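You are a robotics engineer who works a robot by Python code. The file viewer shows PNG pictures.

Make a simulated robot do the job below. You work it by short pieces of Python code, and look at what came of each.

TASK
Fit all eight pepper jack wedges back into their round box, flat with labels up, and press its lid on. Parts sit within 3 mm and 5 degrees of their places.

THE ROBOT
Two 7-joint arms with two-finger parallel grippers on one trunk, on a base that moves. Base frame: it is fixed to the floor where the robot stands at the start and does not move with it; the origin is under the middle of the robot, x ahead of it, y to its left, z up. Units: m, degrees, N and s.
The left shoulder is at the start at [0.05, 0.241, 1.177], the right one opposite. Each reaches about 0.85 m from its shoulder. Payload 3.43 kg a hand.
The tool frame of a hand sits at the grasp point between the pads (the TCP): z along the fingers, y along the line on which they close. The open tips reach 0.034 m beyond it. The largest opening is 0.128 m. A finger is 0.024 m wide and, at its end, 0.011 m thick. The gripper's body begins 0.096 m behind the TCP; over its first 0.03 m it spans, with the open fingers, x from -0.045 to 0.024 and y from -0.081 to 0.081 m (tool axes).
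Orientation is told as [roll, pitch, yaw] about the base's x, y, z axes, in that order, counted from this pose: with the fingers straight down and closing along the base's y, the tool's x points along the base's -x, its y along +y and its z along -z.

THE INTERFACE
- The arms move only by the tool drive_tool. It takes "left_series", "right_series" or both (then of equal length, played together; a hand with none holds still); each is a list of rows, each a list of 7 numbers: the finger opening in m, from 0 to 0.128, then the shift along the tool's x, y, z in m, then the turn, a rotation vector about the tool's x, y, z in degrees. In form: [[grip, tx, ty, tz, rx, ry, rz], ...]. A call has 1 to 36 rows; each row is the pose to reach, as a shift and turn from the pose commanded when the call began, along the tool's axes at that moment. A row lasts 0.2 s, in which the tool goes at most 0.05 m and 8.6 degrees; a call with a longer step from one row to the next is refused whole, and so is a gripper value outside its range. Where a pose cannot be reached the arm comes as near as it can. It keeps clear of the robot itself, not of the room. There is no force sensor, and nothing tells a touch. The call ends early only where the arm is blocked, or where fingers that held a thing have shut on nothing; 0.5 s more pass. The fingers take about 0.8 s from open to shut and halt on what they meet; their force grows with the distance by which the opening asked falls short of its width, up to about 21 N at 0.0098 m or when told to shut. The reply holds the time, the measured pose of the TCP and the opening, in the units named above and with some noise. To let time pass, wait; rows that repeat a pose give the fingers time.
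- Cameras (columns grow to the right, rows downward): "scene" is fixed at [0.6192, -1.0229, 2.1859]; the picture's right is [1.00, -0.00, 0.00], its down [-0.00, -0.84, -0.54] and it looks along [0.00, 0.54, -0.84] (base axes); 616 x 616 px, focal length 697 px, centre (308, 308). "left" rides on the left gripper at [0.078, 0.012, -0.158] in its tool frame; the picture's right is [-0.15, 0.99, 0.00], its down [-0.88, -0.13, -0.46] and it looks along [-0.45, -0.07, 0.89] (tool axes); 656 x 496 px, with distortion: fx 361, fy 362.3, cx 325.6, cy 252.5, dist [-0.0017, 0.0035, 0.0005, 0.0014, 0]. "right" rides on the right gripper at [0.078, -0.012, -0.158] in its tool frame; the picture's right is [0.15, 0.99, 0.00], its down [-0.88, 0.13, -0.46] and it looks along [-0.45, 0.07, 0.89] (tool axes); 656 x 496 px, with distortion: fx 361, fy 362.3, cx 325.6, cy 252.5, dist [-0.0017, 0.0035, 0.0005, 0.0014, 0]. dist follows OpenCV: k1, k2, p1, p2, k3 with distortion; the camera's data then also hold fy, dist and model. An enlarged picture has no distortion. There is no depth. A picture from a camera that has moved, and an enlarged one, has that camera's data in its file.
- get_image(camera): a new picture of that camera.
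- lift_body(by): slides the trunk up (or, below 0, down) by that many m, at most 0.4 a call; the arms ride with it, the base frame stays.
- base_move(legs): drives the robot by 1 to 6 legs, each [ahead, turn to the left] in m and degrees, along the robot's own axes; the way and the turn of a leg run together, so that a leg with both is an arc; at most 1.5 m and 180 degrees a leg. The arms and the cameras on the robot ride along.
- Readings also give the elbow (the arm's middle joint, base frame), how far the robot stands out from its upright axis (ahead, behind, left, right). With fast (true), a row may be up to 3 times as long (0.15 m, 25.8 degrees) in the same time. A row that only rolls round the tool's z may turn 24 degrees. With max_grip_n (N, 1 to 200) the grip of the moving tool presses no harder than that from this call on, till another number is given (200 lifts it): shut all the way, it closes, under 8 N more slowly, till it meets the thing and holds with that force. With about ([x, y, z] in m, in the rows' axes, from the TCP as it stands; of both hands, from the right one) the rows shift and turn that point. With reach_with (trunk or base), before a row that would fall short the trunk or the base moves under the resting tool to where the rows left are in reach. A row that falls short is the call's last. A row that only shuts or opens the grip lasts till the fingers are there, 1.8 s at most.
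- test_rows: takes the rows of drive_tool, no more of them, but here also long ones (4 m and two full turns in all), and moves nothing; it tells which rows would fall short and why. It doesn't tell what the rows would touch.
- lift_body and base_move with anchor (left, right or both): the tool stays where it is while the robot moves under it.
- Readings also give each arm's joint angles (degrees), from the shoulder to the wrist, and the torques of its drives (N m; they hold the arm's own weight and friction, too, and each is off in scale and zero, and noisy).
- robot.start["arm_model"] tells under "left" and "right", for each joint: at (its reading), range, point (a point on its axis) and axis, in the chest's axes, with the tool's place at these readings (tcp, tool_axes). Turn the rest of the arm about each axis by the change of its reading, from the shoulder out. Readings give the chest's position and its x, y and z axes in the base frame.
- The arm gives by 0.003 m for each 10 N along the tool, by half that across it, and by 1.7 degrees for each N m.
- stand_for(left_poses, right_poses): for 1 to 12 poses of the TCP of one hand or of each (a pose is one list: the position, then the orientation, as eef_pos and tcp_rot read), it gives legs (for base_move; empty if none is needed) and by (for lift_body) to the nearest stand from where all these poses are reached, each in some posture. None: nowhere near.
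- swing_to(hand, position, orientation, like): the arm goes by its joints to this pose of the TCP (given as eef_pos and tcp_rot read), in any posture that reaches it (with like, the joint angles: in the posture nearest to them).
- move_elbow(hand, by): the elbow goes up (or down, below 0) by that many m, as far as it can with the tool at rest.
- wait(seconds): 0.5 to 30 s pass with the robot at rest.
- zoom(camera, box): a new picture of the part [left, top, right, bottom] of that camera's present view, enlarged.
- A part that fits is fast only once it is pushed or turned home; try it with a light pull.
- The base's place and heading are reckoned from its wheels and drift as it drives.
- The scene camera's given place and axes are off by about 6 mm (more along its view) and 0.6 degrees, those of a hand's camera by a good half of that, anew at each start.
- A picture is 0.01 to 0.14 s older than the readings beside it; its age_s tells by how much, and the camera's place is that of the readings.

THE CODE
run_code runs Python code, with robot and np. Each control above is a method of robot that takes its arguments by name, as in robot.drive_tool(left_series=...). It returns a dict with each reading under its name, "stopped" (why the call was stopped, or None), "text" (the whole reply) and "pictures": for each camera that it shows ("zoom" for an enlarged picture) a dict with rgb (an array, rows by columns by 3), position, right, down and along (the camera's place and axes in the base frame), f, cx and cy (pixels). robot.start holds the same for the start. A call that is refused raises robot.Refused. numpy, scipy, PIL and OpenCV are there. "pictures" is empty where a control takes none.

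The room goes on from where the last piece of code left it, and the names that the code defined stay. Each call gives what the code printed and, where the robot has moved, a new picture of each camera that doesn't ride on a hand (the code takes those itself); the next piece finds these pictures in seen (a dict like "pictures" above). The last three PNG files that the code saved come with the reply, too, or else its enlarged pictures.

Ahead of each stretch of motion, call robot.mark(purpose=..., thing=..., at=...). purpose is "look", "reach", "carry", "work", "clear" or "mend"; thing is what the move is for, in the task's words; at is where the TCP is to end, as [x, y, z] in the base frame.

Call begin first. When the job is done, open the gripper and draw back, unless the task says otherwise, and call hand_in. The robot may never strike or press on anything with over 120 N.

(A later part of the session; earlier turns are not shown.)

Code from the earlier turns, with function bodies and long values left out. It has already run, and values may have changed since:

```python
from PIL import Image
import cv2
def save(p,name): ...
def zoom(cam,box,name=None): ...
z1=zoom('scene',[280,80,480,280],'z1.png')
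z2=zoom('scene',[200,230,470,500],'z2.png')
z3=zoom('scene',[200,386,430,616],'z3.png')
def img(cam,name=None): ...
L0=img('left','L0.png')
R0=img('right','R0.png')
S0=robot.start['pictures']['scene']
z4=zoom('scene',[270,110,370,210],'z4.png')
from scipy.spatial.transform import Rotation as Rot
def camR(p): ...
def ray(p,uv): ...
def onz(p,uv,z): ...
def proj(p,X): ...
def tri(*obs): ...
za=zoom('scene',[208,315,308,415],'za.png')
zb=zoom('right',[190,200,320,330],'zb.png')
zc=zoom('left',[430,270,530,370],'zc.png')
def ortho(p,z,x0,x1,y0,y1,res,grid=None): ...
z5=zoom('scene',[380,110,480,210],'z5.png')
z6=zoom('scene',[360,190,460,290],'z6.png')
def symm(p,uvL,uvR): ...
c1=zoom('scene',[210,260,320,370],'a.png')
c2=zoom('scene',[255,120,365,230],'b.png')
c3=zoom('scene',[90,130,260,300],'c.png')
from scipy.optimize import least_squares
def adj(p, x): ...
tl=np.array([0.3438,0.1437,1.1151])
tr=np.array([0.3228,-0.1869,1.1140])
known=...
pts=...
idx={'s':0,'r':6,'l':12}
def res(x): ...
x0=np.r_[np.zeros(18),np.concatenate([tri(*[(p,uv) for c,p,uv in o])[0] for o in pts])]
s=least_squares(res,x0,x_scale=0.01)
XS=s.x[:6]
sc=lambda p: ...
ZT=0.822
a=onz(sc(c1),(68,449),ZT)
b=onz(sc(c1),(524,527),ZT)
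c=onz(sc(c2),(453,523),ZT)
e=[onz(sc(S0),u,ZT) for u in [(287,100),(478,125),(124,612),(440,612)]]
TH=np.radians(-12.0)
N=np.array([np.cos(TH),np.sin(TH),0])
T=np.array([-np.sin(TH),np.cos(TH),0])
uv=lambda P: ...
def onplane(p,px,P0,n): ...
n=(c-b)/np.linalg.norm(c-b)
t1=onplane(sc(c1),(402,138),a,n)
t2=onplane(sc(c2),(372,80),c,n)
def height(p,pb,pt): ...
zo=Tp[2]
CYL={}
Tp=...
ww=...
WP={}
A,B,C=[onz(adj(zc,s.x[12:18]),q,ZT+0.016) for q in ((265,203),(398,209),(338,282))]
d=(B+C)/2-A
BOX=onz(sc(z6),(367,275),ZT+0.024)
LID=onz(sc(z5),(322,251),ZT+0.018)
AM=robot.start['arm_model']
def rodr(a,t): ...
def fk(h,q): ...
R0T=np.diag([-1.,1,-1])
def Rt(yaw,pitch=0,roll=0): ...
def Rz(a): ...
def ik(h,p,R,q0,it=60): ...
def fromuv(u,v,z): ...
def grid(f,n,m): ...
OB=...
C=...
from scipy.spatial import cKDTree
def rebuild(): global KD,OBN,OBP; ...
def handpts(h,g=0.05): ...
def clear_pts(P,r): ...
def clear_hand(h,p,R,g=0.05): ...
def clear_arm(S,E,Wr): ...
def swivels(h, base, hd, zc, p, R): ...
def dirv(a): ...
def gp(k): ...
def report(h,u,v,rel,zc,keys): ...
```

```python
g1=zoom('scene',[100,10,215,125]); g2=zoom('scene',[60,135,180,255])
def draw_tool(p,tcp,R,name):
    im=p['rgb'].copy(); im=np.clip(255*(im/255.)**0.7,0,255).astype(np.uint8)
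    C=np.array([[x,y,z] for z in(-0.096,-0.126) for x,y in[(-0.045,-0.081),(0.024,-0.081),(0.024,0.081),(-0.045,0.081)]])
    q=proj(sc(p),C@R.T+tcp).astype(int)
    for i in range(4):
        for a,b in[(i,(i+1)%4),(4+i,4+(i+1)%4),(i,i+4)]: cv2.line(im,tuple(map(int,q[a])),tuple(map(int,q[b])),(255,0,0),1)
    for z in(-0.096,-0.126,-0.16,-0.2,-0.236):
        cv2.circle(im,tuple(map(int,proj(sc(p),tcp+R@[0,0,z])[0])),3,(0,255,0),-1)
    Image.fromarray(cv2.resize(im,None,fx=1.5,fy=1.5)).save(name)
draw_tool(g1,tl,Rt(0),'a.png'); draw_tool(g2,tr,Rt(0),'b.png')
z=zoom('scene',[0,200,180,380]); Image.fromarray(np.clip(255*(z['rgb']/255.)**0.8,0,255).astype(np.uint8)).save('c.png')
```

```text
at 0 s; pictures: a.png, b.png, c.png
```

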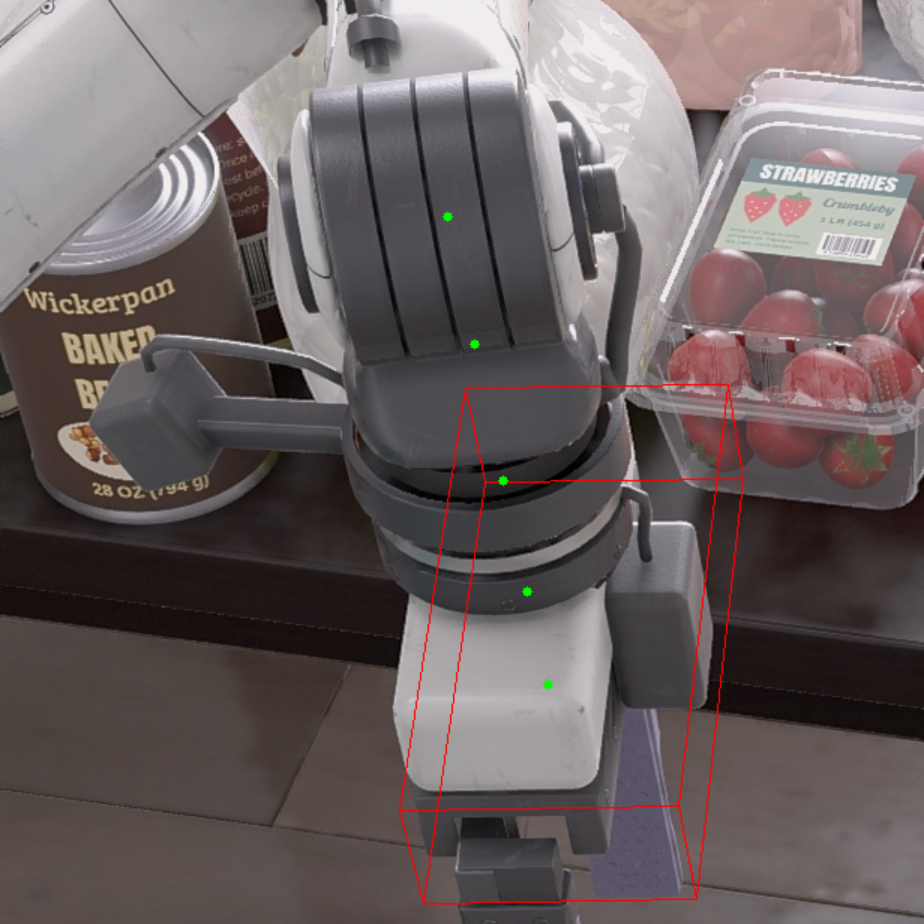

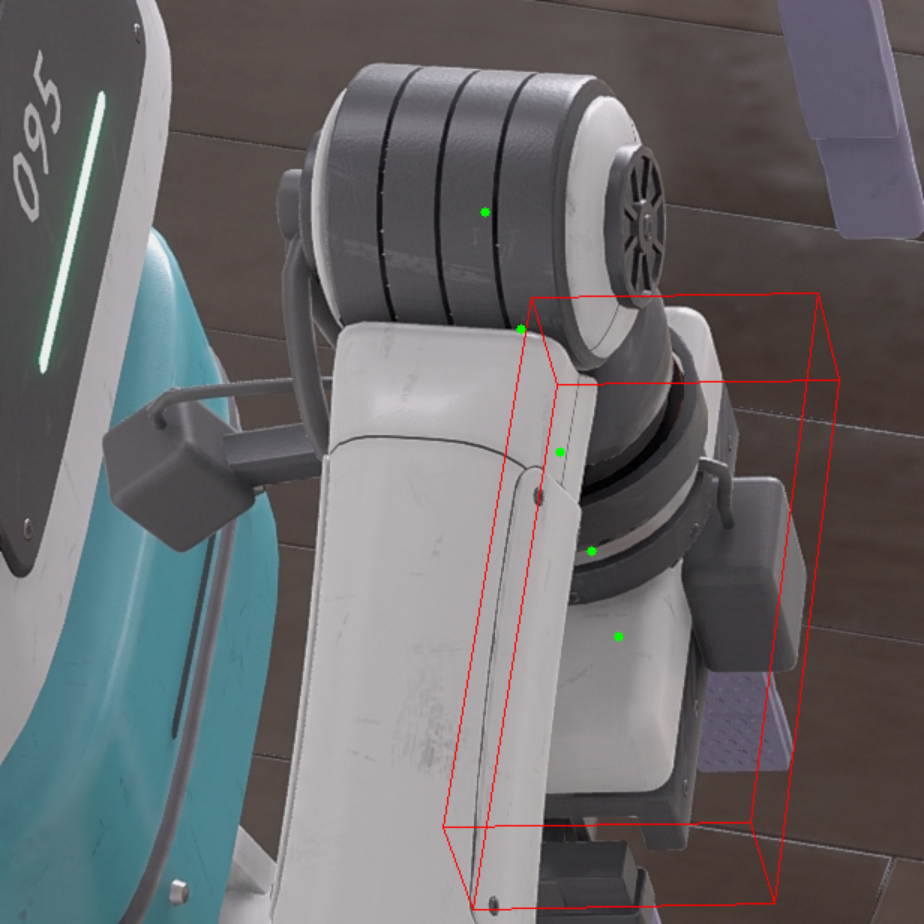

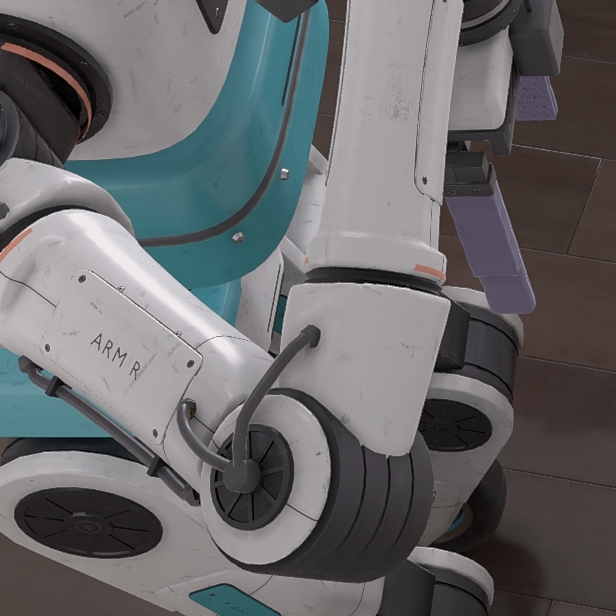

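```python
def handpts(h,g=0.05):
    S=[([0.083,0.012 if h=='left' else -0.012,-0.168],0.022),([0.05,0,-0.168],0.014),([0,0,-0.155],0.035),([0,0,-0.18],0.035),([0,0,-0.205],0.035),([0,0,-0.236],0.046)]
    S+=[([-0.035,y,z],0.012) for y in(-0.012,0.012) for z in(-0.115,-0.135)]
    S+=[([x,y,z],0.011) for x in(-0.015,0,0.015) for y in np.linspace(-0.058,0.058,9) for z in(-0.104,-0.12,-0.135)]
    S+=[([x,s*(g/2+(0.0055 if z>0 else 0.008)),z],0.007 if z>0 else 0.009) for s in(-1,1) for x in (-0.0055,0.0055) for z in np.arange(-0.097,0.03,0.0125)]
    return np.array([a for a,b in S]),np.array([b for a,b in S])
f1=uv(onz(sc(c1),(540,350),ZT)); print('fin',f1)
for i,vv in enumerate((f1[1],0.292-(f1[1]+0.128))): OB['fin%d'%i]=grid(lambda a,b:fromuv((0.47+b*(f1[0]-0.47))*(1-a)+a*0.595,vv,0.825+a*0.215),22,12)
rebuild()
fr1=zoom('right',[140,160,260,250],'a.png'); fr2=zoom('right',[400,200,520,290],'b.png')
fl1=zoom('left',[130,200,250,290]); fl2=zoom('left',[400,160,520,250])
Image.fromarray(np.hstack([fl1['rgb'],fl2['rgb']])).save('c.png')
for p,t,sg in[(fr1,tr,-1),(fr2,tr,1),(fl1,tl,-1),(fl2,tl,1)]:
    print(proj(p,np.array([[0.012,sg*0.064,0.034],[-0.012,sg*0.064,0.034],[0.012,sg*0.075,0.034]])@Rt(0).T+t))
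ps=[img('right') for _ in range(6)]
print(np.array([np.r_[p['position'],p['along']] for p in ps]))
```

```text
fin [ 0.6484 -0.0447  0.822 ]
[[391.8873 153.9483]
 [390.8138 372.7875]
 [280.3515 138.176 ]]
[[214.393  110.5996]
 [150.9743 313.3365]
 [316.7166 125.0692]]
[[440.156   95.7397]
 [503.4412 297.2173]
 [338.8349 110.0733]]
[[204.0174 137.0413]
 [205.6051 357.4207]
 [315.9167 121.2113]]
[[ 0.2445 -0.198   1.2712  0.45    0.0672 -0.8905]
 [ 0.2445 -0.198   1.2712  0.45    0.0672 -0.8905]
 [ 0.2445 -0.198   1.2712  0.45    0.0672 -0.8905]
 [ 0.2445 -0.198   1.2712  0.45    0.0672 -0.8905]
 [ 0.2445 -0.198   1.2712  0.45    0.0672 -0.8905]
 [ 0.2445 -0.198   1.2712  0.45    0.0672 -0.8905]]
at 0 s; pictures: a.png, b.png, c.png
```

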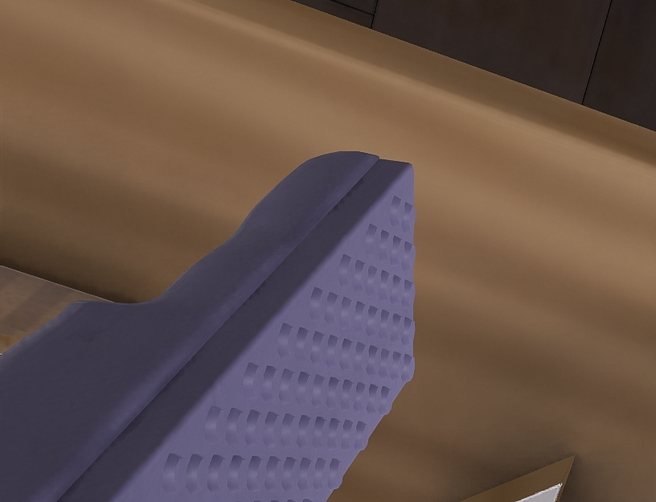

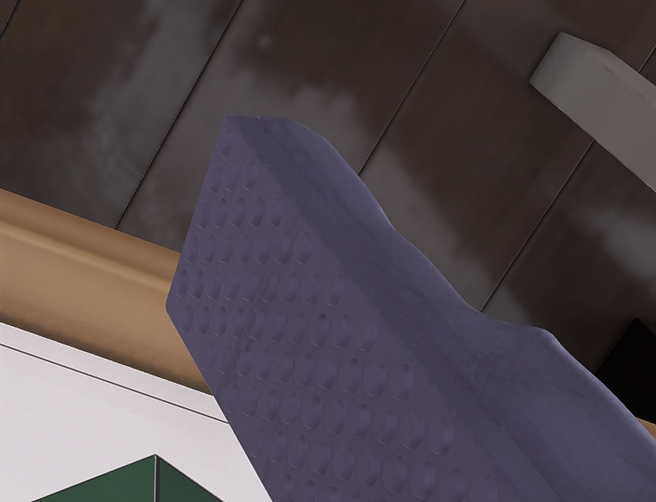

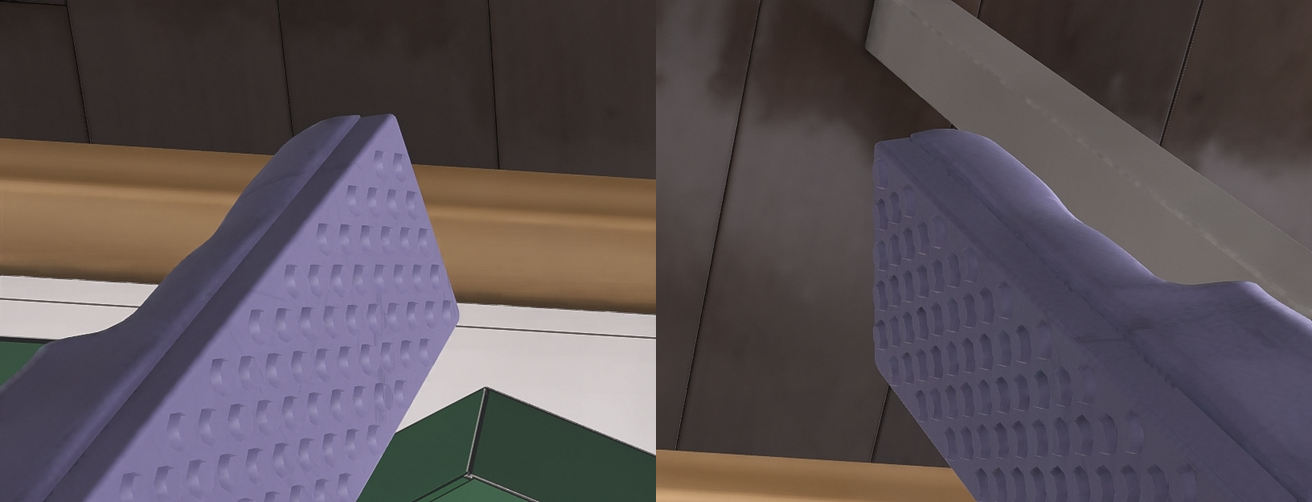

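```python
from scipy.spatial.transform import Slerp
from scipy.ndimage import gaussian_filter1d
TIPS={'right':[(fr1,(413,162),(.012,-.064)),(fr1,(414,378),(-.012,-.064)),(fr2,(227,114),(.012,.064)),(fr2,(165,310),(-.012,.064))],
      'left':[(fl1,(394,112),(.012,-.064)),(fl1,(460,319),(-.012,-.064)),(fl2,(218,141),(.012,.064)),(fl2,(218,365),(-.012,.064))]}
def mount(h):
    a=np.radians(8.44)*(1 if h=='left' else -1); t=np.radians(27.1); e=np.array([np.cos(a),np.sin(a),0]); z=np.array([0,0,1.])
    return np.array([0.0778,0.0116*np.sign(a),-0.158]),np.stack([[-np.sin(a),np.cos(a),0],-e*np.cos(t)-z*np.sin(t),-e*np.sin(t)+z*np.cos(t)],1)
def toolpose(h,p):
    m,Rm=mount(h); R=camR(p)@Rm.T; return np.array(p['position'])-R@m,R
print(toolpose('left',L0),toolpose('right',R0))
for h,c_ in(('right','r'),('left','l')):
    for p,px,xy in TIPS[h]:
        t,R=toolpose(h,p); known.append((c_,p,px,t+R@np.r_[xy,0.034]))
s=least_squares(res,s.x,x_scale=0.01); print(s.cost,s.x[:18].reshape(3,6)); print(s.x[18:].reshape(-1,3))
XC={'right':s.x[6:12].copy(),'left':s.x[12:18].copy()}
ST=dict(robot.start)
CMD={h:[np.array(p),Rt(0),0.128] for h,p in(('left',tl),('right',tr))}
def meas(h):
    r=ST[h+'_tcp_rot']; return np.array(ST[h+'_eef_pos']),Rt(r[2],r[1],r[0])
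def upd(r,hs=('left','right')):
    ST.update({k:v for k,v in r.items() if k!='pictures'})
    print('t',r['time'],'stopped',r['stopped'],'chest',ST['chest position'],'base',ST['robot x, y, heading'])
    for h in hs: print(' ',h,ST[h+'_eef_pos'],ST[h+'_tcp_rot'],'w',ST[h+'_width'],'q',ST[h+'_joint angles'],'elb',ST[h+'_elbow'],'clr',nowclear(h))
def chest(): return np.array(ST['chest position']),np.array(ST['chest axes']).T
def nowclear(h):
    c,Rc=chest(); p,R=meas(h)
    return clear_arm(c+Rc@AM[h]['pt'][1],np.array(ST[h+'_elbow']),p-0.236*R[:,2]),clear_hand(h,p,R,ST[h+'_width'])
def path(h,wps,v=0.045,w=8.0,blend=1.0,start=None,n=None):
    K=[start or CMD[h]]+[list(x) for x in wps]; P=[];Q=[];G=[]
    for a,b in zip(K[:-1],K[1:]):
        ang=np.degrees(Rot.from_matrix(a[1].T@b[1]).magnitude()); d=max(np.linalg.norm(np.array(b[0])-a[0])/v,ang/w,0.3); m=int(np.ceil(d*20))
        s_=np.arange(m)/m; P+=list(np.array(a[0])+np.outer(s_,np.array(b[0])-a[0])); G+=list(a[2]+s_*(b[2]-a[2]))
        Q+=list(Slerp([0,1],Rot.from_matrix([a[1],b[1]]))(s_).as_quat())
    P.append(np.array(K[-1][0]));G.append(K[-1][2]);Q.append(Rot.from_matrix(K[-1][1]).as_quat())
    for i in range(1,len(Q)):
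        if Q[i]@Q[i-1]<0: Q[i]=-Q[i]
    X=np.c_[np.array(P),np.array(Q),G]; sg=20*blend*0.7; pad=int(2*sg)
    X=np.vstack([np.repeat(X[:1],pad,0),X,np.repeat(X[-1:],pad,0)]); X=gaussian_filter1d(X,sg,axis=0,mode='nearest',truncate=1.95)
    n=max(n or 0,int(np.ceil((len(X)-1)/20))); ii=np.round(np.linspace(0,len(X)-1,n+1)).astype(int)[1:]
    return [[X[i,:3],Rot.from_quat(X[i,3:7]).as_matrix(),float(np.clip(X[i,7],0,0.128))] for i in ii]
def rows_of(h,pl):
    p0,R0_,_=CMD[h]
    return [[round(g,5)]+list(map(float,R0_.T@(p-p0)))+list(map(float,Rot.from_matrix(R0_.T@R).as_rotvec(degrees=True))) for p,R,g in pl]
def check(h,pl,test=True,every=3):
    c,Rc=chest(); q=np.array(ST[h+'_joint angles']); wa=(9,);wh=(9,)
    for i,(p,R,g) in enumerate(pl):
        q,e=ik(h,Rc.T@(p-c),Rc.T@R,q); P=fk(h,q)[2]@Rc.T+c; ca=clear_arm(P[1],P[3],P[5]); ch=clear_hand(h,p,R,max(g,0.026))
        wa=min(wa,ca+(i,)); wh=min(wh,ch+(i,))
        if every and (i%every==every-1 or i==len(pl)-1) or e>1e-3: print(i,p.round(3),q.round(),round(e,4),P[3].round(3),ca,ch)
    print('rows',len(pl),'worst arm',wa,'hand',wh,'q end',q.round())
    if test: print(robot.test_rows(**{h+'_series':rows_of(h,pl if len(pl)<=36 else pl[::-2][::-1])})['text'])
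def run(h,pl,**kw):
    while pl:
        part,pl=pl[:36],pl[36:]
        r=robot.drive_tool(**{h+'_series':rows_of(h,part)},**kw); CMD[h]=list(part[-1]); upd(r,(h,))
        err=np.linalg.norm(meas(h)[0]-CMD[h][0])
        if r['stopped'] or err>0.006: print(r['text']); raise RuntimeError('short %.4f'%err)
    return r
def grasp_pose(apex,dr,flip=False,edge=0.031,ztip=None,lean=0):
    # finger's outer (back side) lower corner at 'edge' from the apex, at height ztip; lean>0: hand leans to the wedge's back
    R=Rz(dr)@rodr([0,1,0],np.radians(lean))@R0T
    c=np.r_[(apex+edge*dirv(dr))[:2],ztip]; p=c-R@np.array([-0.012,0,0.034])
    return p,(R@Rz(180) if flip else R)
for ln in(0,10,15,20,25):
    p,R=grasp_pose(*WP['E'],edge=0.031-0.014*np.tan(np.radians(ln)),ztip=ZT+0.003,lean=ln); print(ln,p,clear_hand('right',p,R,0.045))
print(np.array(ST['chest axes']))
```

```text
(array([0.3445, 0.1442, 1.1156]), array([[-1.    , -0.0003,  0.0009],
       [-0.0003,  1.    , -0.0003],
       [-0.0009, -0.0003, -1.    ]])) (array([ 0.3222, -0.1863,  1.1132]), array([[-1.    , -0.0002, -0.0007],
       [-0.0002,  1.    ,  0.0002],
       [ 0.0007,  0.0002, -1.    ]]))
15.517563752583827 [[ 0.0022  0.0045  0.0162 -0.0008 -0.0008 -0.0056]
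 [-0.0046 -0.0006  0.0036 -0.0011 -0.002  -0.0012]
 [ 0.0017  0.0049  0.0036  0.0011 -0.0009  0.0094]]
[[ 0.4745 -0.2782  0.834 ]
 [ 0.5127 -0.2884  0.8343]
 [ 0.4951 -0.3118  0.8338]
 [ 0.4957 -0.2948  0.8364]
 [ 0.429  -0.2211  0.8239]
 [ 0.6177  0.3538  0.838 ]
 [ 0.5192  0.1877  0.8251]
 [ 0.583   0.5758  0.8242]]
0 [ 0.4906 -0.2904  0.859 ] (-0.005, 'card')
10 [ 0.4935 -0.2926  0.8606] (-0.002, 'card')
15 [ 0.495  -0.2936  0.8609] (0.011, 'card')
20 [ 0.4965 -0.2947  0.8611] (0.023, 'card')
25 [ 0.4979 -0.2957  0.8609] (0.029, 'red')
[[1. 0. 0.]
 [0. 1. 0.]
 [0. 0. 1.]]
at 0 s; pictures: none, as the robot has not moved
```

```python
pE,RE=grasp_pose(*WP['E'],edge=0.026,ztip=ZT+0.003,lean=20)
hov=pE-0.05*RE[:,2]-0.015*T
robot.mark(purpose='reach',thing='pepper jack wedge',at=list(map(float,pE)))
c0=chest()[0]
r=robot.lift_body(by=0.045); upd(r); print(r['text'])
for h in CMD: CMD[h][0]=CMD[h][0]+[0,0,0.045]
pl=path('right',[([0.44,-0.33,1.02],Rt(-30,12),0.08),(hov,RE,0.046)])
check('right',pl,every=1)
```

```text
t 1.2 stopped None chest [-0.0004, -0.0003, 1.223] base [0.0008, 0.0017, -0.1]
  left [0.3427, 0.1447, 1.1596] [0.0, -0.1, -0.1] w 0.1278 q [112.0, 40.4, -80.2, 116.5, 116.4, -103.2, 80.7] elb [0.2783, 0.4245, 1.3184] clr ((0.396, 'card'), (0.271, 'card'))
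  right [0.3243, -0.1854, 1.1576] [0.1, 0.0, 0.1] w 0.1282 q [96.9, 45.9, -60.9, 122.9, -65.6, 115.0, -96.3] elb [0.2742, -0.4507, 1.2608] clr ((0.333, 'card'), (0.231, 'card'))
time: 1.2
left_eef_pos: [0.3427, 0.1447, 1.1596]
left_tcp_rot: [0.0, -0.1, -0.1]
left_width: 0.1278
left_joint angles: [112.0, 40.4, -80.2, 116.5, 116.4, -103.2, 80.7]
left_joint torques: [10.64, -1.31, 5.93, -2.93, 0.16, -0.29, -0.22]
left_elbow: [0.2783, 0.4245, 1.3184]
right_eef_pos: [0.3243, -0.1854, 1.1576]
right_tcp_rot: [0.1, 0.0, 0.1]
right_width: 0.1282
right_joint angles: [96.9, 45.9, -60.9, 122.9, -65.6, 115.0, -96.3]
right_joint torques: [10.56, -0.43, 5.02, -2.35, 0.07, 0.02, -0.04]
right_elbow: [0.2742, -0.4507, 1.2608]
trunk travel left (down, up): [-0.393, 0.008]
robot x, y, heading: [0.0008, 0.0017, -0.1]
stands out: [0.389, 0.28, 0.49, 0.521]
chest position: [-0.0004, -0.0003, 1.223]
chest axes: [[1.0, 0.0, -0.0002], [0.0, 1.0, 0.0], [0.0002, 0.0, 1.0]]
0 [ 0.325 -0.19   1.156] [ 96.  46. -61. 123. -66. 115. -97.] 0.0001 [ 0.274 -0.454  1.258] (0.332, 'card') (0.231, 'card')
1 [ 0.338 -0.205  1.141] [ 94.  49. -62. 121. -69. 114. -99.] 0.0 [ 0.263 -0.466  1.247] (0.323, 'card') (0.218, 'card')
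2 [ 0.358 -0.23   1.117] [  90.   54.  -64.  118.  -73.  113. -102.] 0.0 [ 0.248 -0.48   1.231] (0.293, 'card') (0.186, 'card')
3 [ 0.381 -0.258  1.09 ] [  86.   57.  -65.  113.  -77.  111. -106.] 0.0 [ 0.234 -0.491  1.218] (0.251, 'card') (0.144, 'card')
4 [ 0.404 -0.286  1.063] [  83.   59.  -67.  107.  -80.  109. -109.] 0.0 [ 0.225 -0.497  1.208] (0.214, 'card') (0.103, 'card')
5 [ 0.426 -0.312  1.036] [  80.   59.  -69.   99.  -83.  107. -113.] 0.0 [ 0.223 -0.498  1.199] (0.183, 'card') (0.073, 'card')
6 [ 0.449 -0.325  1.004] [  77.   57.  -70.   90.  -85.  105. -116.] 0.0 [ 0.232 -0.491  1.189] (0.151, 'card') (0.057, 'card')
7 [ 0.472 -0.325  0.967] [  75.   52.  -72.   80.  -86.  102. -119.] 0.0 [ 0.249 -0.475  1.175] (0.115, 'card') (0.044, 'card')
8 [ 0.492 -0.322  0.933] [  73.   47.  -73.   70.  -87.  100. -123.] 0.0 [ 0.267 -0.455  1.162] (0.088, 'card') (0.027, 'card')
9 [ 0.505 -0.32   0.912] [  72.   43.  -74.   62.  -87.   99. -126.] 0.0 [ 0.279 -0.439  1.154] (0.077, 'card') (0.031, 'card')
10 [ 0.507 -0.319  0.908] [  72.   42.  -74.   61.  -87.   99. -126.] 0.0001 [ 0.281 -0.436  1.152] (0.076, 'card') (0.032, 'card')
rows 11 worst arm (0.076, 'card', 10) hand (0.027, 'card', 8) q end [  72.   42.  -74.   61.  -87.   99. -126.]
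every row is in reach
at 1 s; pictures: scene
```

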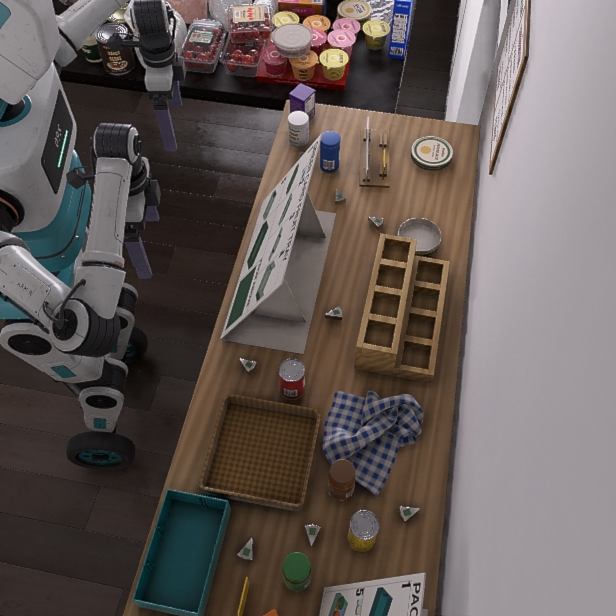

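```python
def zat(h,X,half=45,name=None,p=None):
    p=p or img(h); u,v=proj(p if h=='scene' else adj(p,XC[h]),X)[0]; Hh,Ww=p['rgb'].shape[:2]; hw=half*Ww/Hh
    u=np.clip(u,hw,Ww-hw); v=np.clip(v,half,Hh-half)
    z=zoom(h,[int(u-hw),int(v-half),int(u+hw),int(v+half)],name)
    if h!='scene': z['cmd']=[np.array(CMD[h][0]),np.array(CMD[h][1])]; z['meas']=meas(h); z['h']=h; z['w']=ST[h+'_width']
    return z
def full(h,name=None):
    z=img(h,name); z['cmd']=[np.array(CMD[h][0]),np.array(CMD[h][1])]; z['meas']=meas(h); z['h']=h; z['w']=ST[h+'_width']; return z
cE=np.r_[gp('E')[:2],0.835]
R1=full('right'); E1=zat('right',cE); L1=full('left'); A1=zat('left',np.r_[gp('A')[:2],0.835])
run('right',pl)
R2=full('right','a.png'); E2=zat('right',cE,name='b.png')
print(toolpose('right',E2)[0],CMD['right'][0])
```

```text
t 3.8 stopped None chest [-0.0006, -0.0003, 1.2227] base [0.0008, 0.0017, -0.1]
  right [0.5077, -0.3209, 0.9066] [-0.2, 20.1, -35.8] w 0.0467 q [78.3, 43.4, -87.0, 61.0, -79.0, 93.7, -127.0] elb [0.2829, -0.4416, 1.1727] clr ((0.076, 'card'), (0.034, 'card'))
[ 0.5074 -0.3218  0.9058] [ 0.5073 -0.3194  0.908 ]
at 4 s; pictures: scene, a.png, b.png
```

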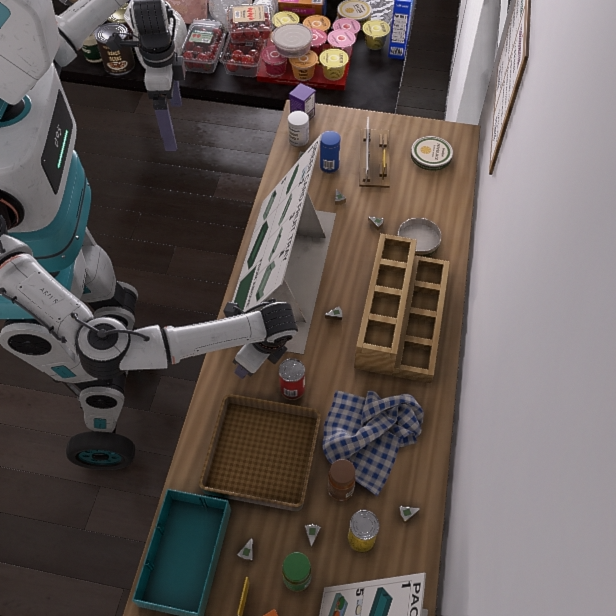

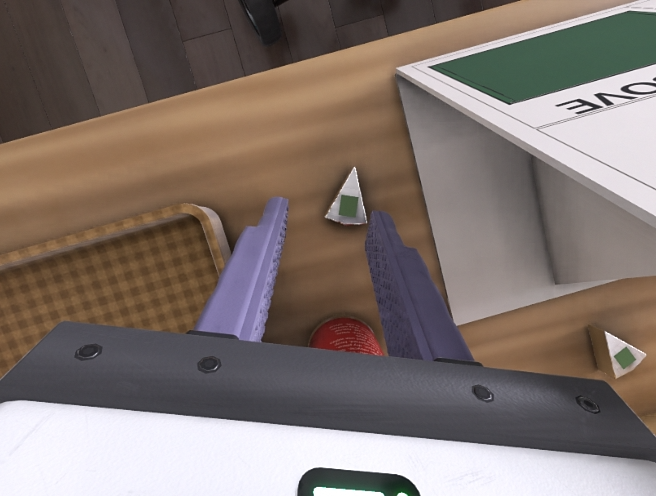

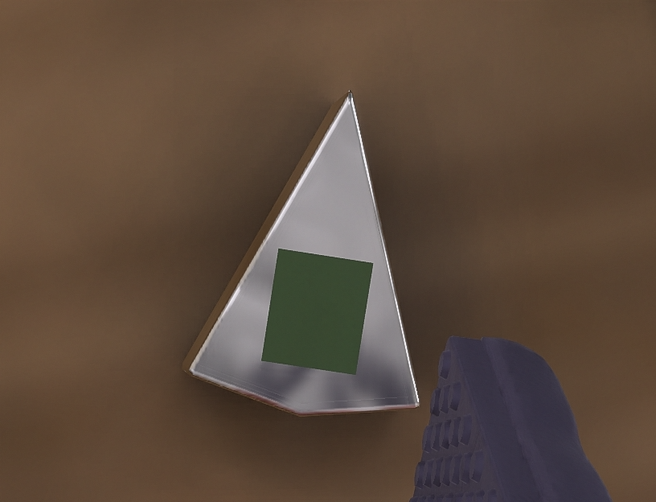

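```python
from scipy.ndimage import map_coordinates
def edge_line(gray,a,b,w=4,sign=1):
    a=np.array(a,float);b=np.array(b,float); d=(b-a)/np.linalg.norm(b-a); n=np.array([d[1],-d[0]]); P=[]
    for s_ in np.linspace(0.12,0.88,25):
        c=a+(b-a)*s_; t=np.arange(-w,w+.01,0.25); v=np.mean([map_coordinates(gray,[c[1]+t*n[1]+k*d[1],c[0]+t*n[0]+k*d[0]],order=1) for k in(-1,0,1)],0)
        g=np.gradient(v); g=np.abs(g) if sign==0 else np.clip(g*sign,0,None); g=np.clip(g-0.4*g.max(),0,None); P.append(c+n*(g@t)/(g.sum()+1e-9))
    vx,vy,x0,y0=cv2.fitLine(np.array(P,np.float32),cv2.DIST_HUBER,0.5,0.01,0.01).ravel(); return np.array([vy,-vx,vx*y0-vy*x0],float)
def labels(p,minA=60):
    im=cv2.GaussianBlur(p['rgb'],(0,0),0.8).astype(float); m=((im[...,1]>im[...,0]*1.12+2)&(im[...,1]>im[...,2]*1.15+2)).astype(np.uint8)
    m=cv2.morphologyEx(m,cv2.MORPH_OPEN,np.ones((3,3))); gray=p['rgb'].astype(float).mean(2); out=[]
    for c in cv2.findContours(m,cv2.RETR_EXTERNAL,cv2.CHAIN_APPROX_NONE)[0]:
        if cv2.contourArea(c)<minA: continue
        hull=cv2.convexHull(c); q=cv2.approxPolyDP(hull,0.05*cv2.arcLength(hull,True),True)[:,0].astype(float)
        if len(q)!=4: continue
        if cv2.contourArea(q.astype(np.float32),True)<0: q=q[::-1]
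        for w in(5,3):
            Ls=[edge_line(gray,q[i],q[(i+1)%4],w) for i in range(4)]; q=np.array([np.cross(Ls[i-1],Ls[i]) for i in range(4)]); q=q[:,:2]/q[:,2:]
        out.append(q+0.5)
    return out
def label_of(p,X,dr,pa=None):
    # corners ordered: apex-left(+y), back-left, back-right, apex-right   (clockwise seen from above)
    pa=pa or p; u=proj(pa,X)[0]; q=min(labels(p),key=lambda q:np.linalg.norm(q.mean(0)-u))
    Pw=np.array([onz(pa,c,X[2]) for c in q]); l=(Pw-Pw.mean(0))@Rz(dr); k=np.argmax(-l[:,0]+l[:,1]); return np.roll(q,-k,0)
zb['cmd']=[tr,Rt(0)]; zb['meas']=(np.array(robot.start['right_eef_pos']),Rt(0.1)); zb['h']='right'
for p in(zb,E1,E2): print(label_of(p,cE,-36).round(1).tolist())
save(E1,'a.png')
t,R=toolpose('right',R2); FT2=zat('right',t+R@[0,0,0.034],name='b.png',half=50)
D2=zat('right',np.r_[gp('D')[:2],0.83],name='c.png')
```

```text
[[257.4, 232.1], [233.2, 256.4], [206.6, 235.9], [230.8, 211.2]]
[[347.8, 266.3], [315.5, 299.0], [280.6, 271.3], [312.9, 238.1]]
[[373.4, 263.1], [355.7, 374.9], [261.3, 360.8], [278.5, 248.4]]
at 4 s; pictures: a.png, b.png, c.png
```

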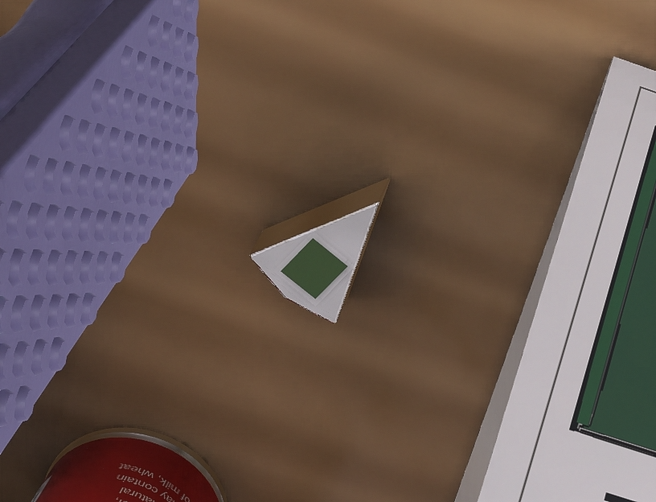

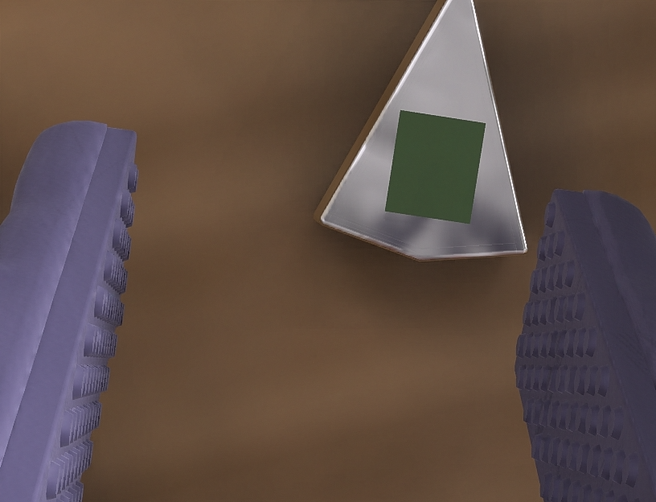

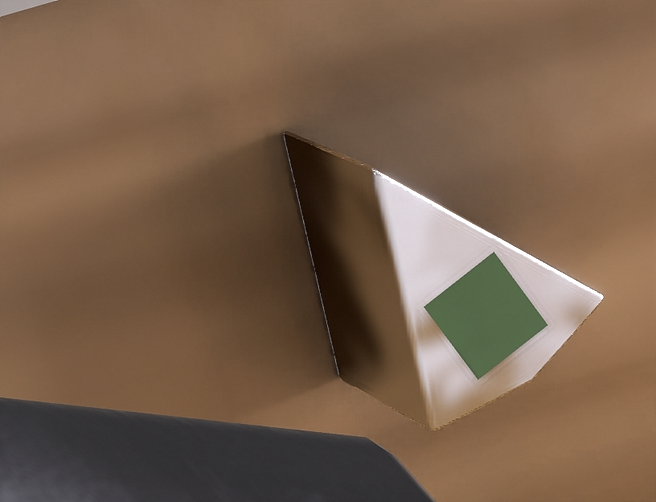

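```python
PAR={};PRI={};OBS=[]
def par(k,v,sig=None):
    if k not in PAR:
        PAR[k]=np.atleast_1d(np.array(v,float))
        if sig is not None: PRI[k]=(PAR[k].copy(),np.array(sig,float))
    return k
par('c_scene',np.zeros(6),[.008,.008,.01,.005,.005,.01])
for h in('left','right'): par('c_'+h,np.zeros(6),[.006,.006,.006,.003,.003,.005])
par('shape',[0.0365,0.0146,0.0395,0.016,0.019,0.033,0.006]); par('zt',[0.82])
def wmodel(sh):
    a,b,m,H,l0,l1,lw=sh
    return {'ap':[0,0,H],'cl':[a,b,H],'cr':[a,-b,H],'mb':[m,0,H],'ap0':[0,0,0],'cl0':[a,b,0],'cr0':[a,-b,0],'mb0':[m,0,0],
            'l0':[l0,lw,H+3e-4],'l1':[l1,lw,H+3e-4],'l2':[l1,-lw,H+3e-4],'l3':[l0,-lw,H+3e-4]}
def bestpose(p):
    t,R=toolpose(p['h'],p); t2,R2_=p['meas']; return (t+t2)/2,R@Rot.from_rotvec(Rot.from_matrix(R.T@R2_).as_rotvec()/2).as_matrix()
def stopkey(p): return 'st_%s_%.4f_%.4f_%.4f'%(p['h'],*p['position'])
def campose(p,P,tool=False):
    if 'h' not in p:
        x=P['c_scene']; R=camR(p); return p['position']+R@x[3:],R@Rot.from_rotvec(x[:3]).as_matrix()
    h=p['h']; m,Rm=mount(h); x=P['c_'+h]; m=m+Rm@x[3:]; Rm=Rm@Rot.from_rotvec(x[:3]).as_matrix()
    if tool: return m,Rm
    t,R=tpose(p,P); return t+R@m,R@Rm
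def tpose(p,P=None):
    P=P or PAR
    if 'bp' not in p: p['bp']=bestpose(p)
    t,R=p['bp']; d=P.get(stopkey(p),np.zeros(6)); return t+d[3:],Rot.from_rotvec(d[:3]).as_matrix()@R
def cal(p,tool=False):
    q=dict(p); q['position'],R=campose(p,PAR,tool); q['right'],q['down'],q['along']=R.T; return q
def norm_uv(p,px):
    q=dict(p); q['right'],q['down'],q['along']=np.eye(3); d=np.array([ray(q,u)[1] for u in px]); return d[:,:2]/d[:,2:]
def obs(p,px,fn,sig=1.5,tool=False,keys=()):
    ks=list(keys)+['c_'+p.get('h','scene')]
    if 'h' in p and not tool: ks.append(par(stopkey(p),np.zeros(6),[.0008]*3+[.0007]*3))
    OBS.append((p,norm_uv(p,px),fn,sig/p['f'],tool,ks))
def obs_w(p,k,d,sig=1.5,zk='zt'):
    names=list(d)
    def fn(P):
        M=wmodel(P['shape']); w=P['w'+k]; return np.array([M[n] for n in names])@Rz(np.degrees(w[2])).T+[w[0],w[1],P[zk][0]]
    obs(p,[d[n] for n in names],fn,sig,keys=['shape','w'+k,zk])
def obs_l(p,k,zk='zt'):
    w=PAR['w'+k]; X=np.r_[w[:2],PAR[zk][0]+0.016]+0.026*dirv(np.degrees(w[2])); q=label_of(p,X,np.degrees(w[2]),cal(p))
    obs_w(p,k,{'l%d'%i:q[i] for i in range(4)},0.7,zk)
def obs_p(p,k,px,sig=1.5,init=None):
    par('p'+k,onz(p,px,0.825) if init is None else init); obs(p,[px],lambda P:P['p'+k][None],sig,keys=['p'+k])
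def ores(o,P):
    p,n,fn,sg,tool,ks=o; t,R=campose(p,P,tool); c=(fn(P)-t)@R; return ((c[:,:2]/c[:,2:]-n)/sg).ravel()
def solve(free=None,show=('c_right','c_left','shape','zt'),it=8):
    ks=free or list(PAR); off=dict(zip(ks,np.cumsum([0]+[len(PAR[k]) for k in ks]))); n=sum(len(PAR[k]) for k in ks)
    for _ in range(it):
        Hh=np.eye(n)*1e-3; g=np.zeros(n); cost=0; bad=[]
        for io,o in enumerate(OBS):
            kk=[k for k in o[5] if k in off]
            if not kk: continue
            f=(lambda o=o:o[2](PAR)) if o[0] is None else (lambda o=o:ores(o,PAR))
            r=f(); cols=[];J=[]
            for k in kk:
                for j in range(len(PAR[k])):
                    PAR[k][j]+=1e-6; J.append((f()-r)/1e-6); PAR[k][j]-=1e-6; cols.append(off[k]+j)
            J=np.array(J).T; w=1/np.maximum(1,abs(r)/2.5); Hh[np.ix_(cols,cols)]+=J.T@(J*w[:,None]); g[cols]+=J.T@(r*w); cost+=r@(r*w)
            if abs(r).max()>3.5: bad.append((io,kk[:2],round(abs(r).max(),1)))
        for k in ks:
            if k in PRI:
                i=np.arange(len(PAR[k]))+off[k]; m,sg=PRI[k]; Hh[i,i]+=1/sg**2; g[i]+=(PAR[k]-m)/sg**2; cost+=(((PAR[k]-m)/sg)**2).sum()
        dx=-np.linalg.solve(Hh,g)
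        for k in ks: PAR[k]=PAR[k]+dx[off[k]:off[k]+len(PAR[k])]
        if abs(dx).max()<1e-5: break
    sd=np.sqrt(np.diag(np.linalg.inv(Hh))); print('cost',round(cost,1),'bad',bad)
    for k in show:
        if k in off: print(k,PAR[k],'+-',sd[off[k]:off[k]+len(PAR[k])])
    for h in XC: XC[h]=PAR['c_'+h].copy()
for k in 'EDA': par('w'+k,np.r_[WP[k][0][:2],np.radians(WP[k][1])])
for p in(zb,fr1,fr2,R0): p['h']='right'; p['meas']=(np.array(robot.start['right_eef_pos']),Rt(0.1))
for p in(zc,fl1,fl2,L0): p['h']='left'; p['meas']=(np.array(robot.start['left_eef_pos']),Rt(-0.1,-0.1))
par('tip',[0.012,0,0.034],[0.0007,0.0007,0.0005])
def obs_t(p,px,sx,sy,g): obs(p,[px],lambda P:np.array([[sx*P['tip'][0],sy*(g/2+P['tip'][1]),P['tip'][2]]]),2,True,['tip'])
for h in TIPS:
    for p,px,xy in TIPS[h]: obs_t(p,px,np.sign(xy[0]),np.sign(xy[1]),0.128)
obs_t(FT2,(136,131),1,-1,0.0464); obs_t(FT2,(556,188),1,1,0.0464)
for p in(zb,E1,E2,za): obs_l(p,'E')
obs_l(D2,'D'); obs_l(zc,'A'); obs_l(A1,'A')
obs_w(E2,'E',{'ap':(351,91),'cl':(419,406),'cr':(189,372),'mb':(300,415)})
obs_w(E1,'E',{'ap':(380,202),'cl':(336,323),'cr':(250,255),'ap0':(389,177)})
obs_w(D2,'D',{'ap':(374,169),'cl':(605,296),'cr':(432,431),'mb':(532,380),'ap0':(284,131),'cr0':(338,377)},2)
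obs_w(z2,'D',{'ap':(285,193),'cr':(325,196),'cl':(317,174)})
obs_w(z4,'A',{'cl':(185,256)},2)
for p,px in[(za,(77,148)),(zb,(459,74)),(L0,(66,246)),(E1,(613,57)),(R2,(396,68))]: obs_p(p,'card0',px,1.5 if p['f']>1000 else 1)
for p,px in[(c2,(44,459)),(L0,(373,264))]: obs_p(p,'card1',px)
for p,px in[(c1,(524,527)),(R2,(451,325))]: obs_p(p,'card2',px,1)
solve(show=('c_scene','c_right','c_left','shape','zt','tip','wE','wD',stopkey(E2)))
print(tpose(E2)[0])
```

```text
cost 47.3 bad []
c_scene [ 0.0032  0.0036  0.0207  0.0017  0.0013 -0.0048] +- [0.0025 0.0028 0.0027 0.0044 0.0041 0.0052]
c_right [-0.0037  0.001   0.004  -0.0015 -0.0016 -0.0046] +- [0.0025 0.0019 0.0014 0.0004 0.0006 0.001 ]
c_left [ 0.002   0.0055  0.0038  0.001  -0.0006  0.0061] +- [0.0033 0.003  0.0014 0.0007 0.0007 0.0009]
shape [0.0369 0.0148 0.0403 0.0166 0.0204 0.0345 0.006 ] +- [0.0002 0.0001 0.0003 0.0003 0.0002 0.0002 0.    ]
zt [0.8193] +- [0.0016]
tip [0.012  0.0011 0.034 ] +- [0.0001 0.0002 0.0005]
wE [ 0.4747 -0.2786 -0.6382] +- [0.0007 0.0006 0.0033]
wD [ 0.669  -0.1683  0.2059] +- [0.0013 0.0009 0.0043]
st_right_0.4856_-0.3202_1.0809 [ 0.0001 -0.0002  0.0002  0.0001  0.0003  0.0002] +- [0.0008 0.0008 0.0008 0.0006 0.0006 0.0006]
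[ 0.5076 -0.321   0.9064]
at 4 s; pictures: none, as the robot has not moved
```

```python
def sync(p,w=0.6):
    h=p['h']; t,R=tpose(p); print('sync',(t-CMD[h][0]),Rot.from_matrix(R@CMD[h][1].T).as_rotvec(degrees=True))
    CMD[h][0]=CMD[h][0]+w*(t-CMD[h][0]); CMD[h][1]=Rot.from_rotvec(w*Rot.from_matrix(R@CMD[h][1].T).as_rotvec()).as_matrix()@CMD[h][1]
def wp(k): w=PAR['w'+k]; return np.r_[w[:2],0],np.degrees(w[2])
def tipview(h,name=None,half=50,off=(0,0,0.034)):
    p=img(h); t,R=toolpose(h,p); return zat(h,t+R@np.array(off),half,name,p)
sync(E2)
pE,RE=grasp_pose(*wp('E'),edge=0.0265,ztip=PAR['zt'][0]+0.004,lean=20)
pl=path('right',[(pE-0.025*RE[:,2],RE,0.046),(pE,RE,0.046)],v=0.018); check('right',pl,every=0)
run('right',pl)
R3=full('right','a.png'); E3=tipview('right','b.png')
obs_l(E3,'E'); solve(show=('c_right','shape','zt','wE'))
def rel(p,k):
    t,R=tpose(p); a,d=wp(k); return [(Rz(d).T@(t+R@[sx*0.012,0,0.034]-a-[0,0,PAR['zt'][0]])).round(4) for sx in(-1,1)]
print(rel(E3,'E'))
```

```text
sync [ 0.0003 -0.0016 -0.0016] [-0.0145  0.1555  0.0655]
rows 6 worst arm (0.045, 'card', 4) hand (0.024, 'card', 2) q end [  73.   42.  -88.   63.  -80.   87. -124.]
every row is in reach
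t 5.3 stopped None chest [0.001, 0.0005, 1.2212] base [0.0008, 0.0017, -0.1]
  right [0.4954, -0.293, 0.858] [0.0, 20.0, -36.3] w 0.0467 q [74.6, 42.1, -90.0, 63.9, -78.8, 86.5, -123.8] elb [0.2836, -0.4323, 1.1542] clr ((0.043, 'card'), (0.024, 'card'))
Traceback (most recent call last):
  File "code18", line 12, in <module>
    obs_l(E3,'E'); solve(show=('c_right','shape','zt','wE'))
    ~~~~~^^^^^^^^
  File "code17", line 41, in obs_l
    w=PAR['w'+k]; X=np.r_[w[:2],PAR[zk][0]+0.016]+0.026*dirv(np.degrees(w[2])); q=label_of(p,X,np.degrees(w[2]),cal(p))
                                                                                  ~~~~~~~~^^^^^^^^^^^^^^^^^^^^^^^^^^^^^
  File "code16", line 22, in label_of
    pa=pa or p; u=proj(pa,X)[0]; q=min(labels(p),key=lambda q:np.linalg.norm(q.mean(0)-u))
                                   ~~~^^^^^^^^^^^^^^^^^^^^^^^^^^^^^^^^^^^^^^^^^^^^^^^^^^^^
ValueError: min() iterable argument is empty
at 5 s; pictures: scene, a.png, b.png
```

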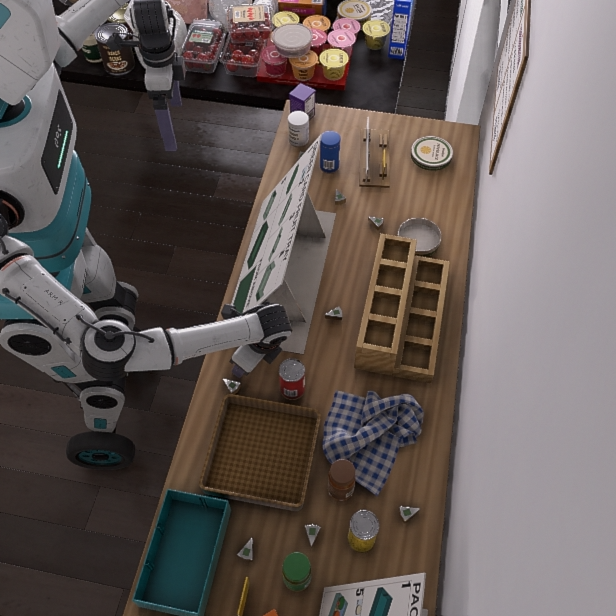

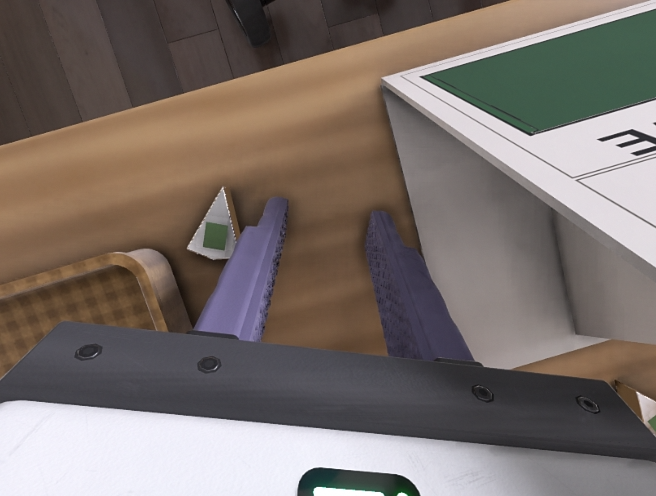

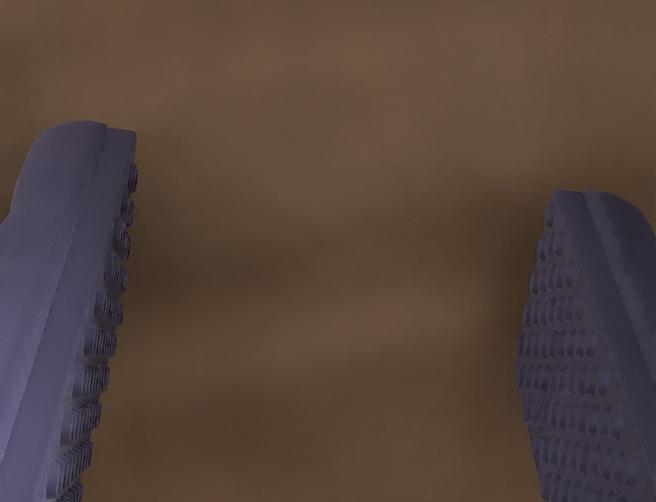

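```python
X=onz(cal(R3),(214,235),0.836); print(X)
E3=zat('right',X,55,'a.png'); Z=zoom('scene',[190,340,290,440],'b.png')
A=onz(cal(R3),(223,186),0.836); d=X-A
par('wE2',[A[0],A[1],np.arctan2(d[1],d[0])]); obs_l(E3,'E2'); obs_l(Z,'E2'); obs_p(R3,'card0',(381,78),1)
solve(show=('c_right','shape','zt','wE','wE2'))
sc=cal
print('basket rim',[onz(cal(R3),q,0.86) for q in[(0,286),(105,253),(135,255),(150,275),(160,325)]], 'bottom',[onz(cal(R3),q,0.82) for q in[(160,250),(185,290),(195,325)]])
S1=img('scene'); d=np.abs(cv2.GaussianBlur(S1['rgb'],(0,0),1).astype(int)-cv2.GaussianBlur(S0['rgb'],(0,0),1)).max(2); Image.fromarray(np.clip(d*4,0,255).astype(np.uint8)).save('c.png')
```

```text
[ 0.4604 -0.3456  0.836 ]
cost 49.0 bad []
c_right [-0.0038  0.0007  0.004  -0.0014 -0.0016 -0.0046] +- [0.0022 0.0017 0.0014 0.0004 0.0005 0.001 ]
shape [0.0369 0.0147 0.0402 0.0166 0.0204 0.0344 0.006 ] +- [0.0002 0.0001 0.0003 0.0003 0.0002 0.0002 0.    ]
zt [0.82] +- [0.0015]
wE [ 0.4745 -0.2788 -0.6383] +- [0.0005 0.0005 0.0033]
wE2 [ 0.4404 -0.3274 -0.6765] +- [0.0005 0.0005 0.0046]
basket rim [array([ 0.434 , -0.4404,  0.86  ]), array([ 0.4443, -0.3888,  0.86  ]), array([ 0.452 , -0.3769,  0.86  ]), array([ 0.4638, -0.3759,  0.86  ]), array([ 0.4876, -0.3851,  0.86  ])] bottom [array([ 0.4523, -0.3817,  0.82  ]), array([ 0.4802, -0.3816,  0.82  ]), array([ 0.5018, -0.3877,  0.82  ])]
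at 5 s; pictures: a.png, b.png, c.png
```

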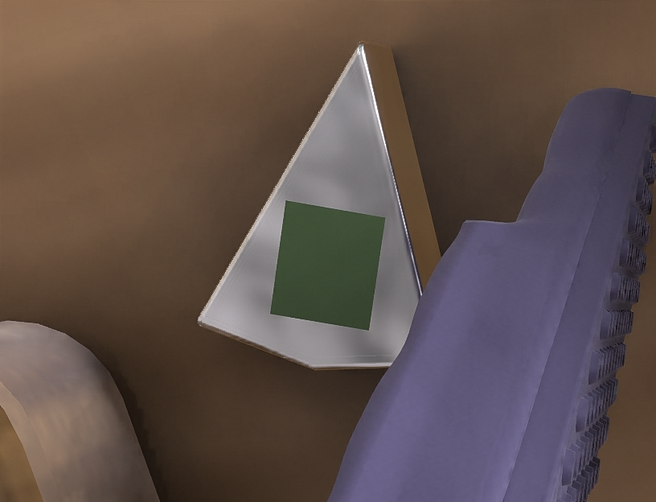

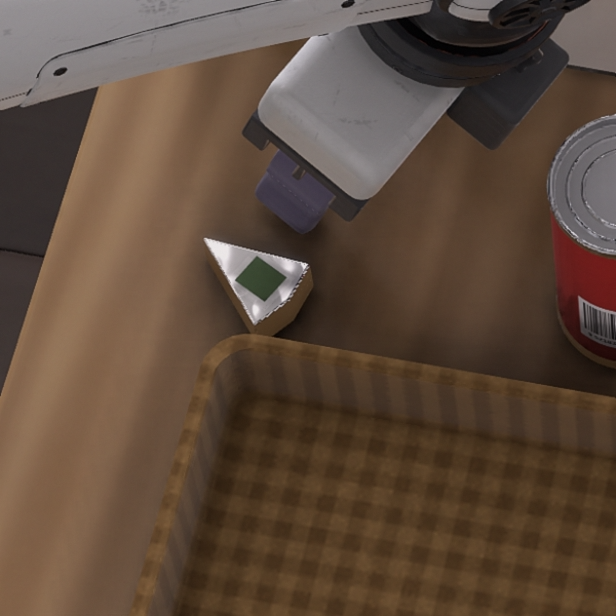

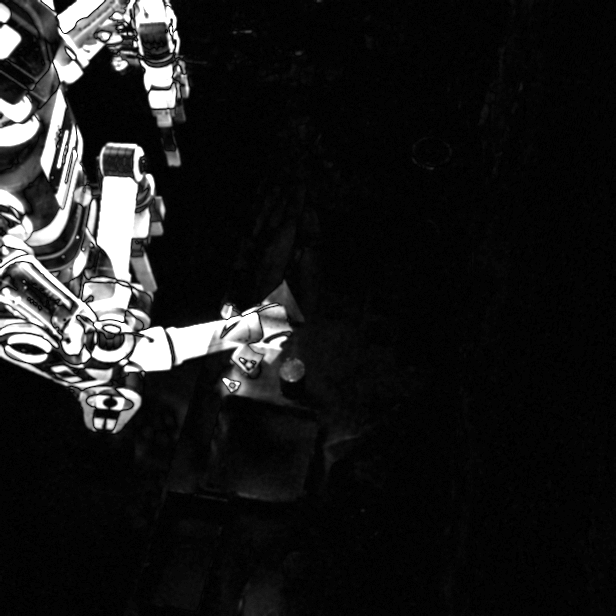

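```python
pE,RE=grasp_pose(*wp('E2'),edge=0.031,ztip=0.82+0.006)
ims=[]
for zz in(0.85,0.86):
    row=[]
    for p in(R3,Z):
        x0,x1,y0,y1,rs=0.40,0.52,-0.42,-0.30,0.0003
        im=ortho(cal(p),zz,x0,x1,y0,y1,rs,0.02)
        for sy in(-1,1):
            C=np.array([[x,sy*y,0] for x,y in[(-.012,.018),(.012,.018),(.012,.037),(-.012,.037)]])@RE.T+pE
            cv2.polylines(im,[np.c_[(C[:,0]-x0)/rs,(y1-C[:,1])/rs].astype(np.int32)],True,(255,0,0),1)
        row.append(im)
    ims.append(np.hstack(row))
Image.fromarray(np.vstack(ims)).save('a.png')
p0,R0_,_=CMD['right']
pl=path('right',[(p0-0.03*R0_[:,2],R0_,0.046),(pE+[0,0,0.03],RE,0.037)],v=0.03); check('right',pl,every=1); print(clear_hand('right',pE,RE,0.037))
```

```text
0 [ 0.497 -0.295  0.861] [  75.   42.  -90.   64.  -79.   87. -124.] 0.0 [ 0.285 -0.435  1.158] (0.045, 'card') (0.024, 'card')
1 [ 0.499 -0.298  0.872] [  76.   43.  -90.   65.  -79.   88. -123.] 0.0001 [ 0.284 -0.437  1.163] (0.047, 'card') (0.022, 'card')
2 [ 0.495 -0.306  0.884] [  77.   46.  -90.   70.  -81.   87. -120.] 0.0 [ 0.274 -0.451  1.172] (0.055, 'card') (0.019, 'card')
3 [ 0.48  -0.32   0.889] [  79.   53.  -91.   83.  -86.   83. -114.] 0.0001 [ 0.25  -0.476  1.181] (0.072, 'card') (0.023, 'card')
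4 [ 0.465 -0.332  0.89 ] [  79.   59.  -93.   93.  -93.   80. -107.] 0.0 [ 0.226 -0.495  1.187] (0.094, 'card') (0.038, 'card')
5 [ 0.457 -0.338  0.89 ] [  79.   61.  -93.   98.  -96.   78. -104.] 0.0 [ 0.214 -0.503  1.19 ] (0.107, 'card') (0.047, 'card')
6 [ 0.455 -0.339  0.89 ] [  79.   62.  -94.   99.  -97.   78. -103.] 0.0 [ 0.212 -0.504  1.19 ] (0.109, 'card') (0.049, 'card')
rows 7 worst arm (0.045, 'card', 0) hand (0.019, 'card', 2) q end [  79.   62.  -94.   99.  -97.   78. -103.]
every row is in reach
(0.043, 'card')
at 5 s; pictures: scene, a.png
```

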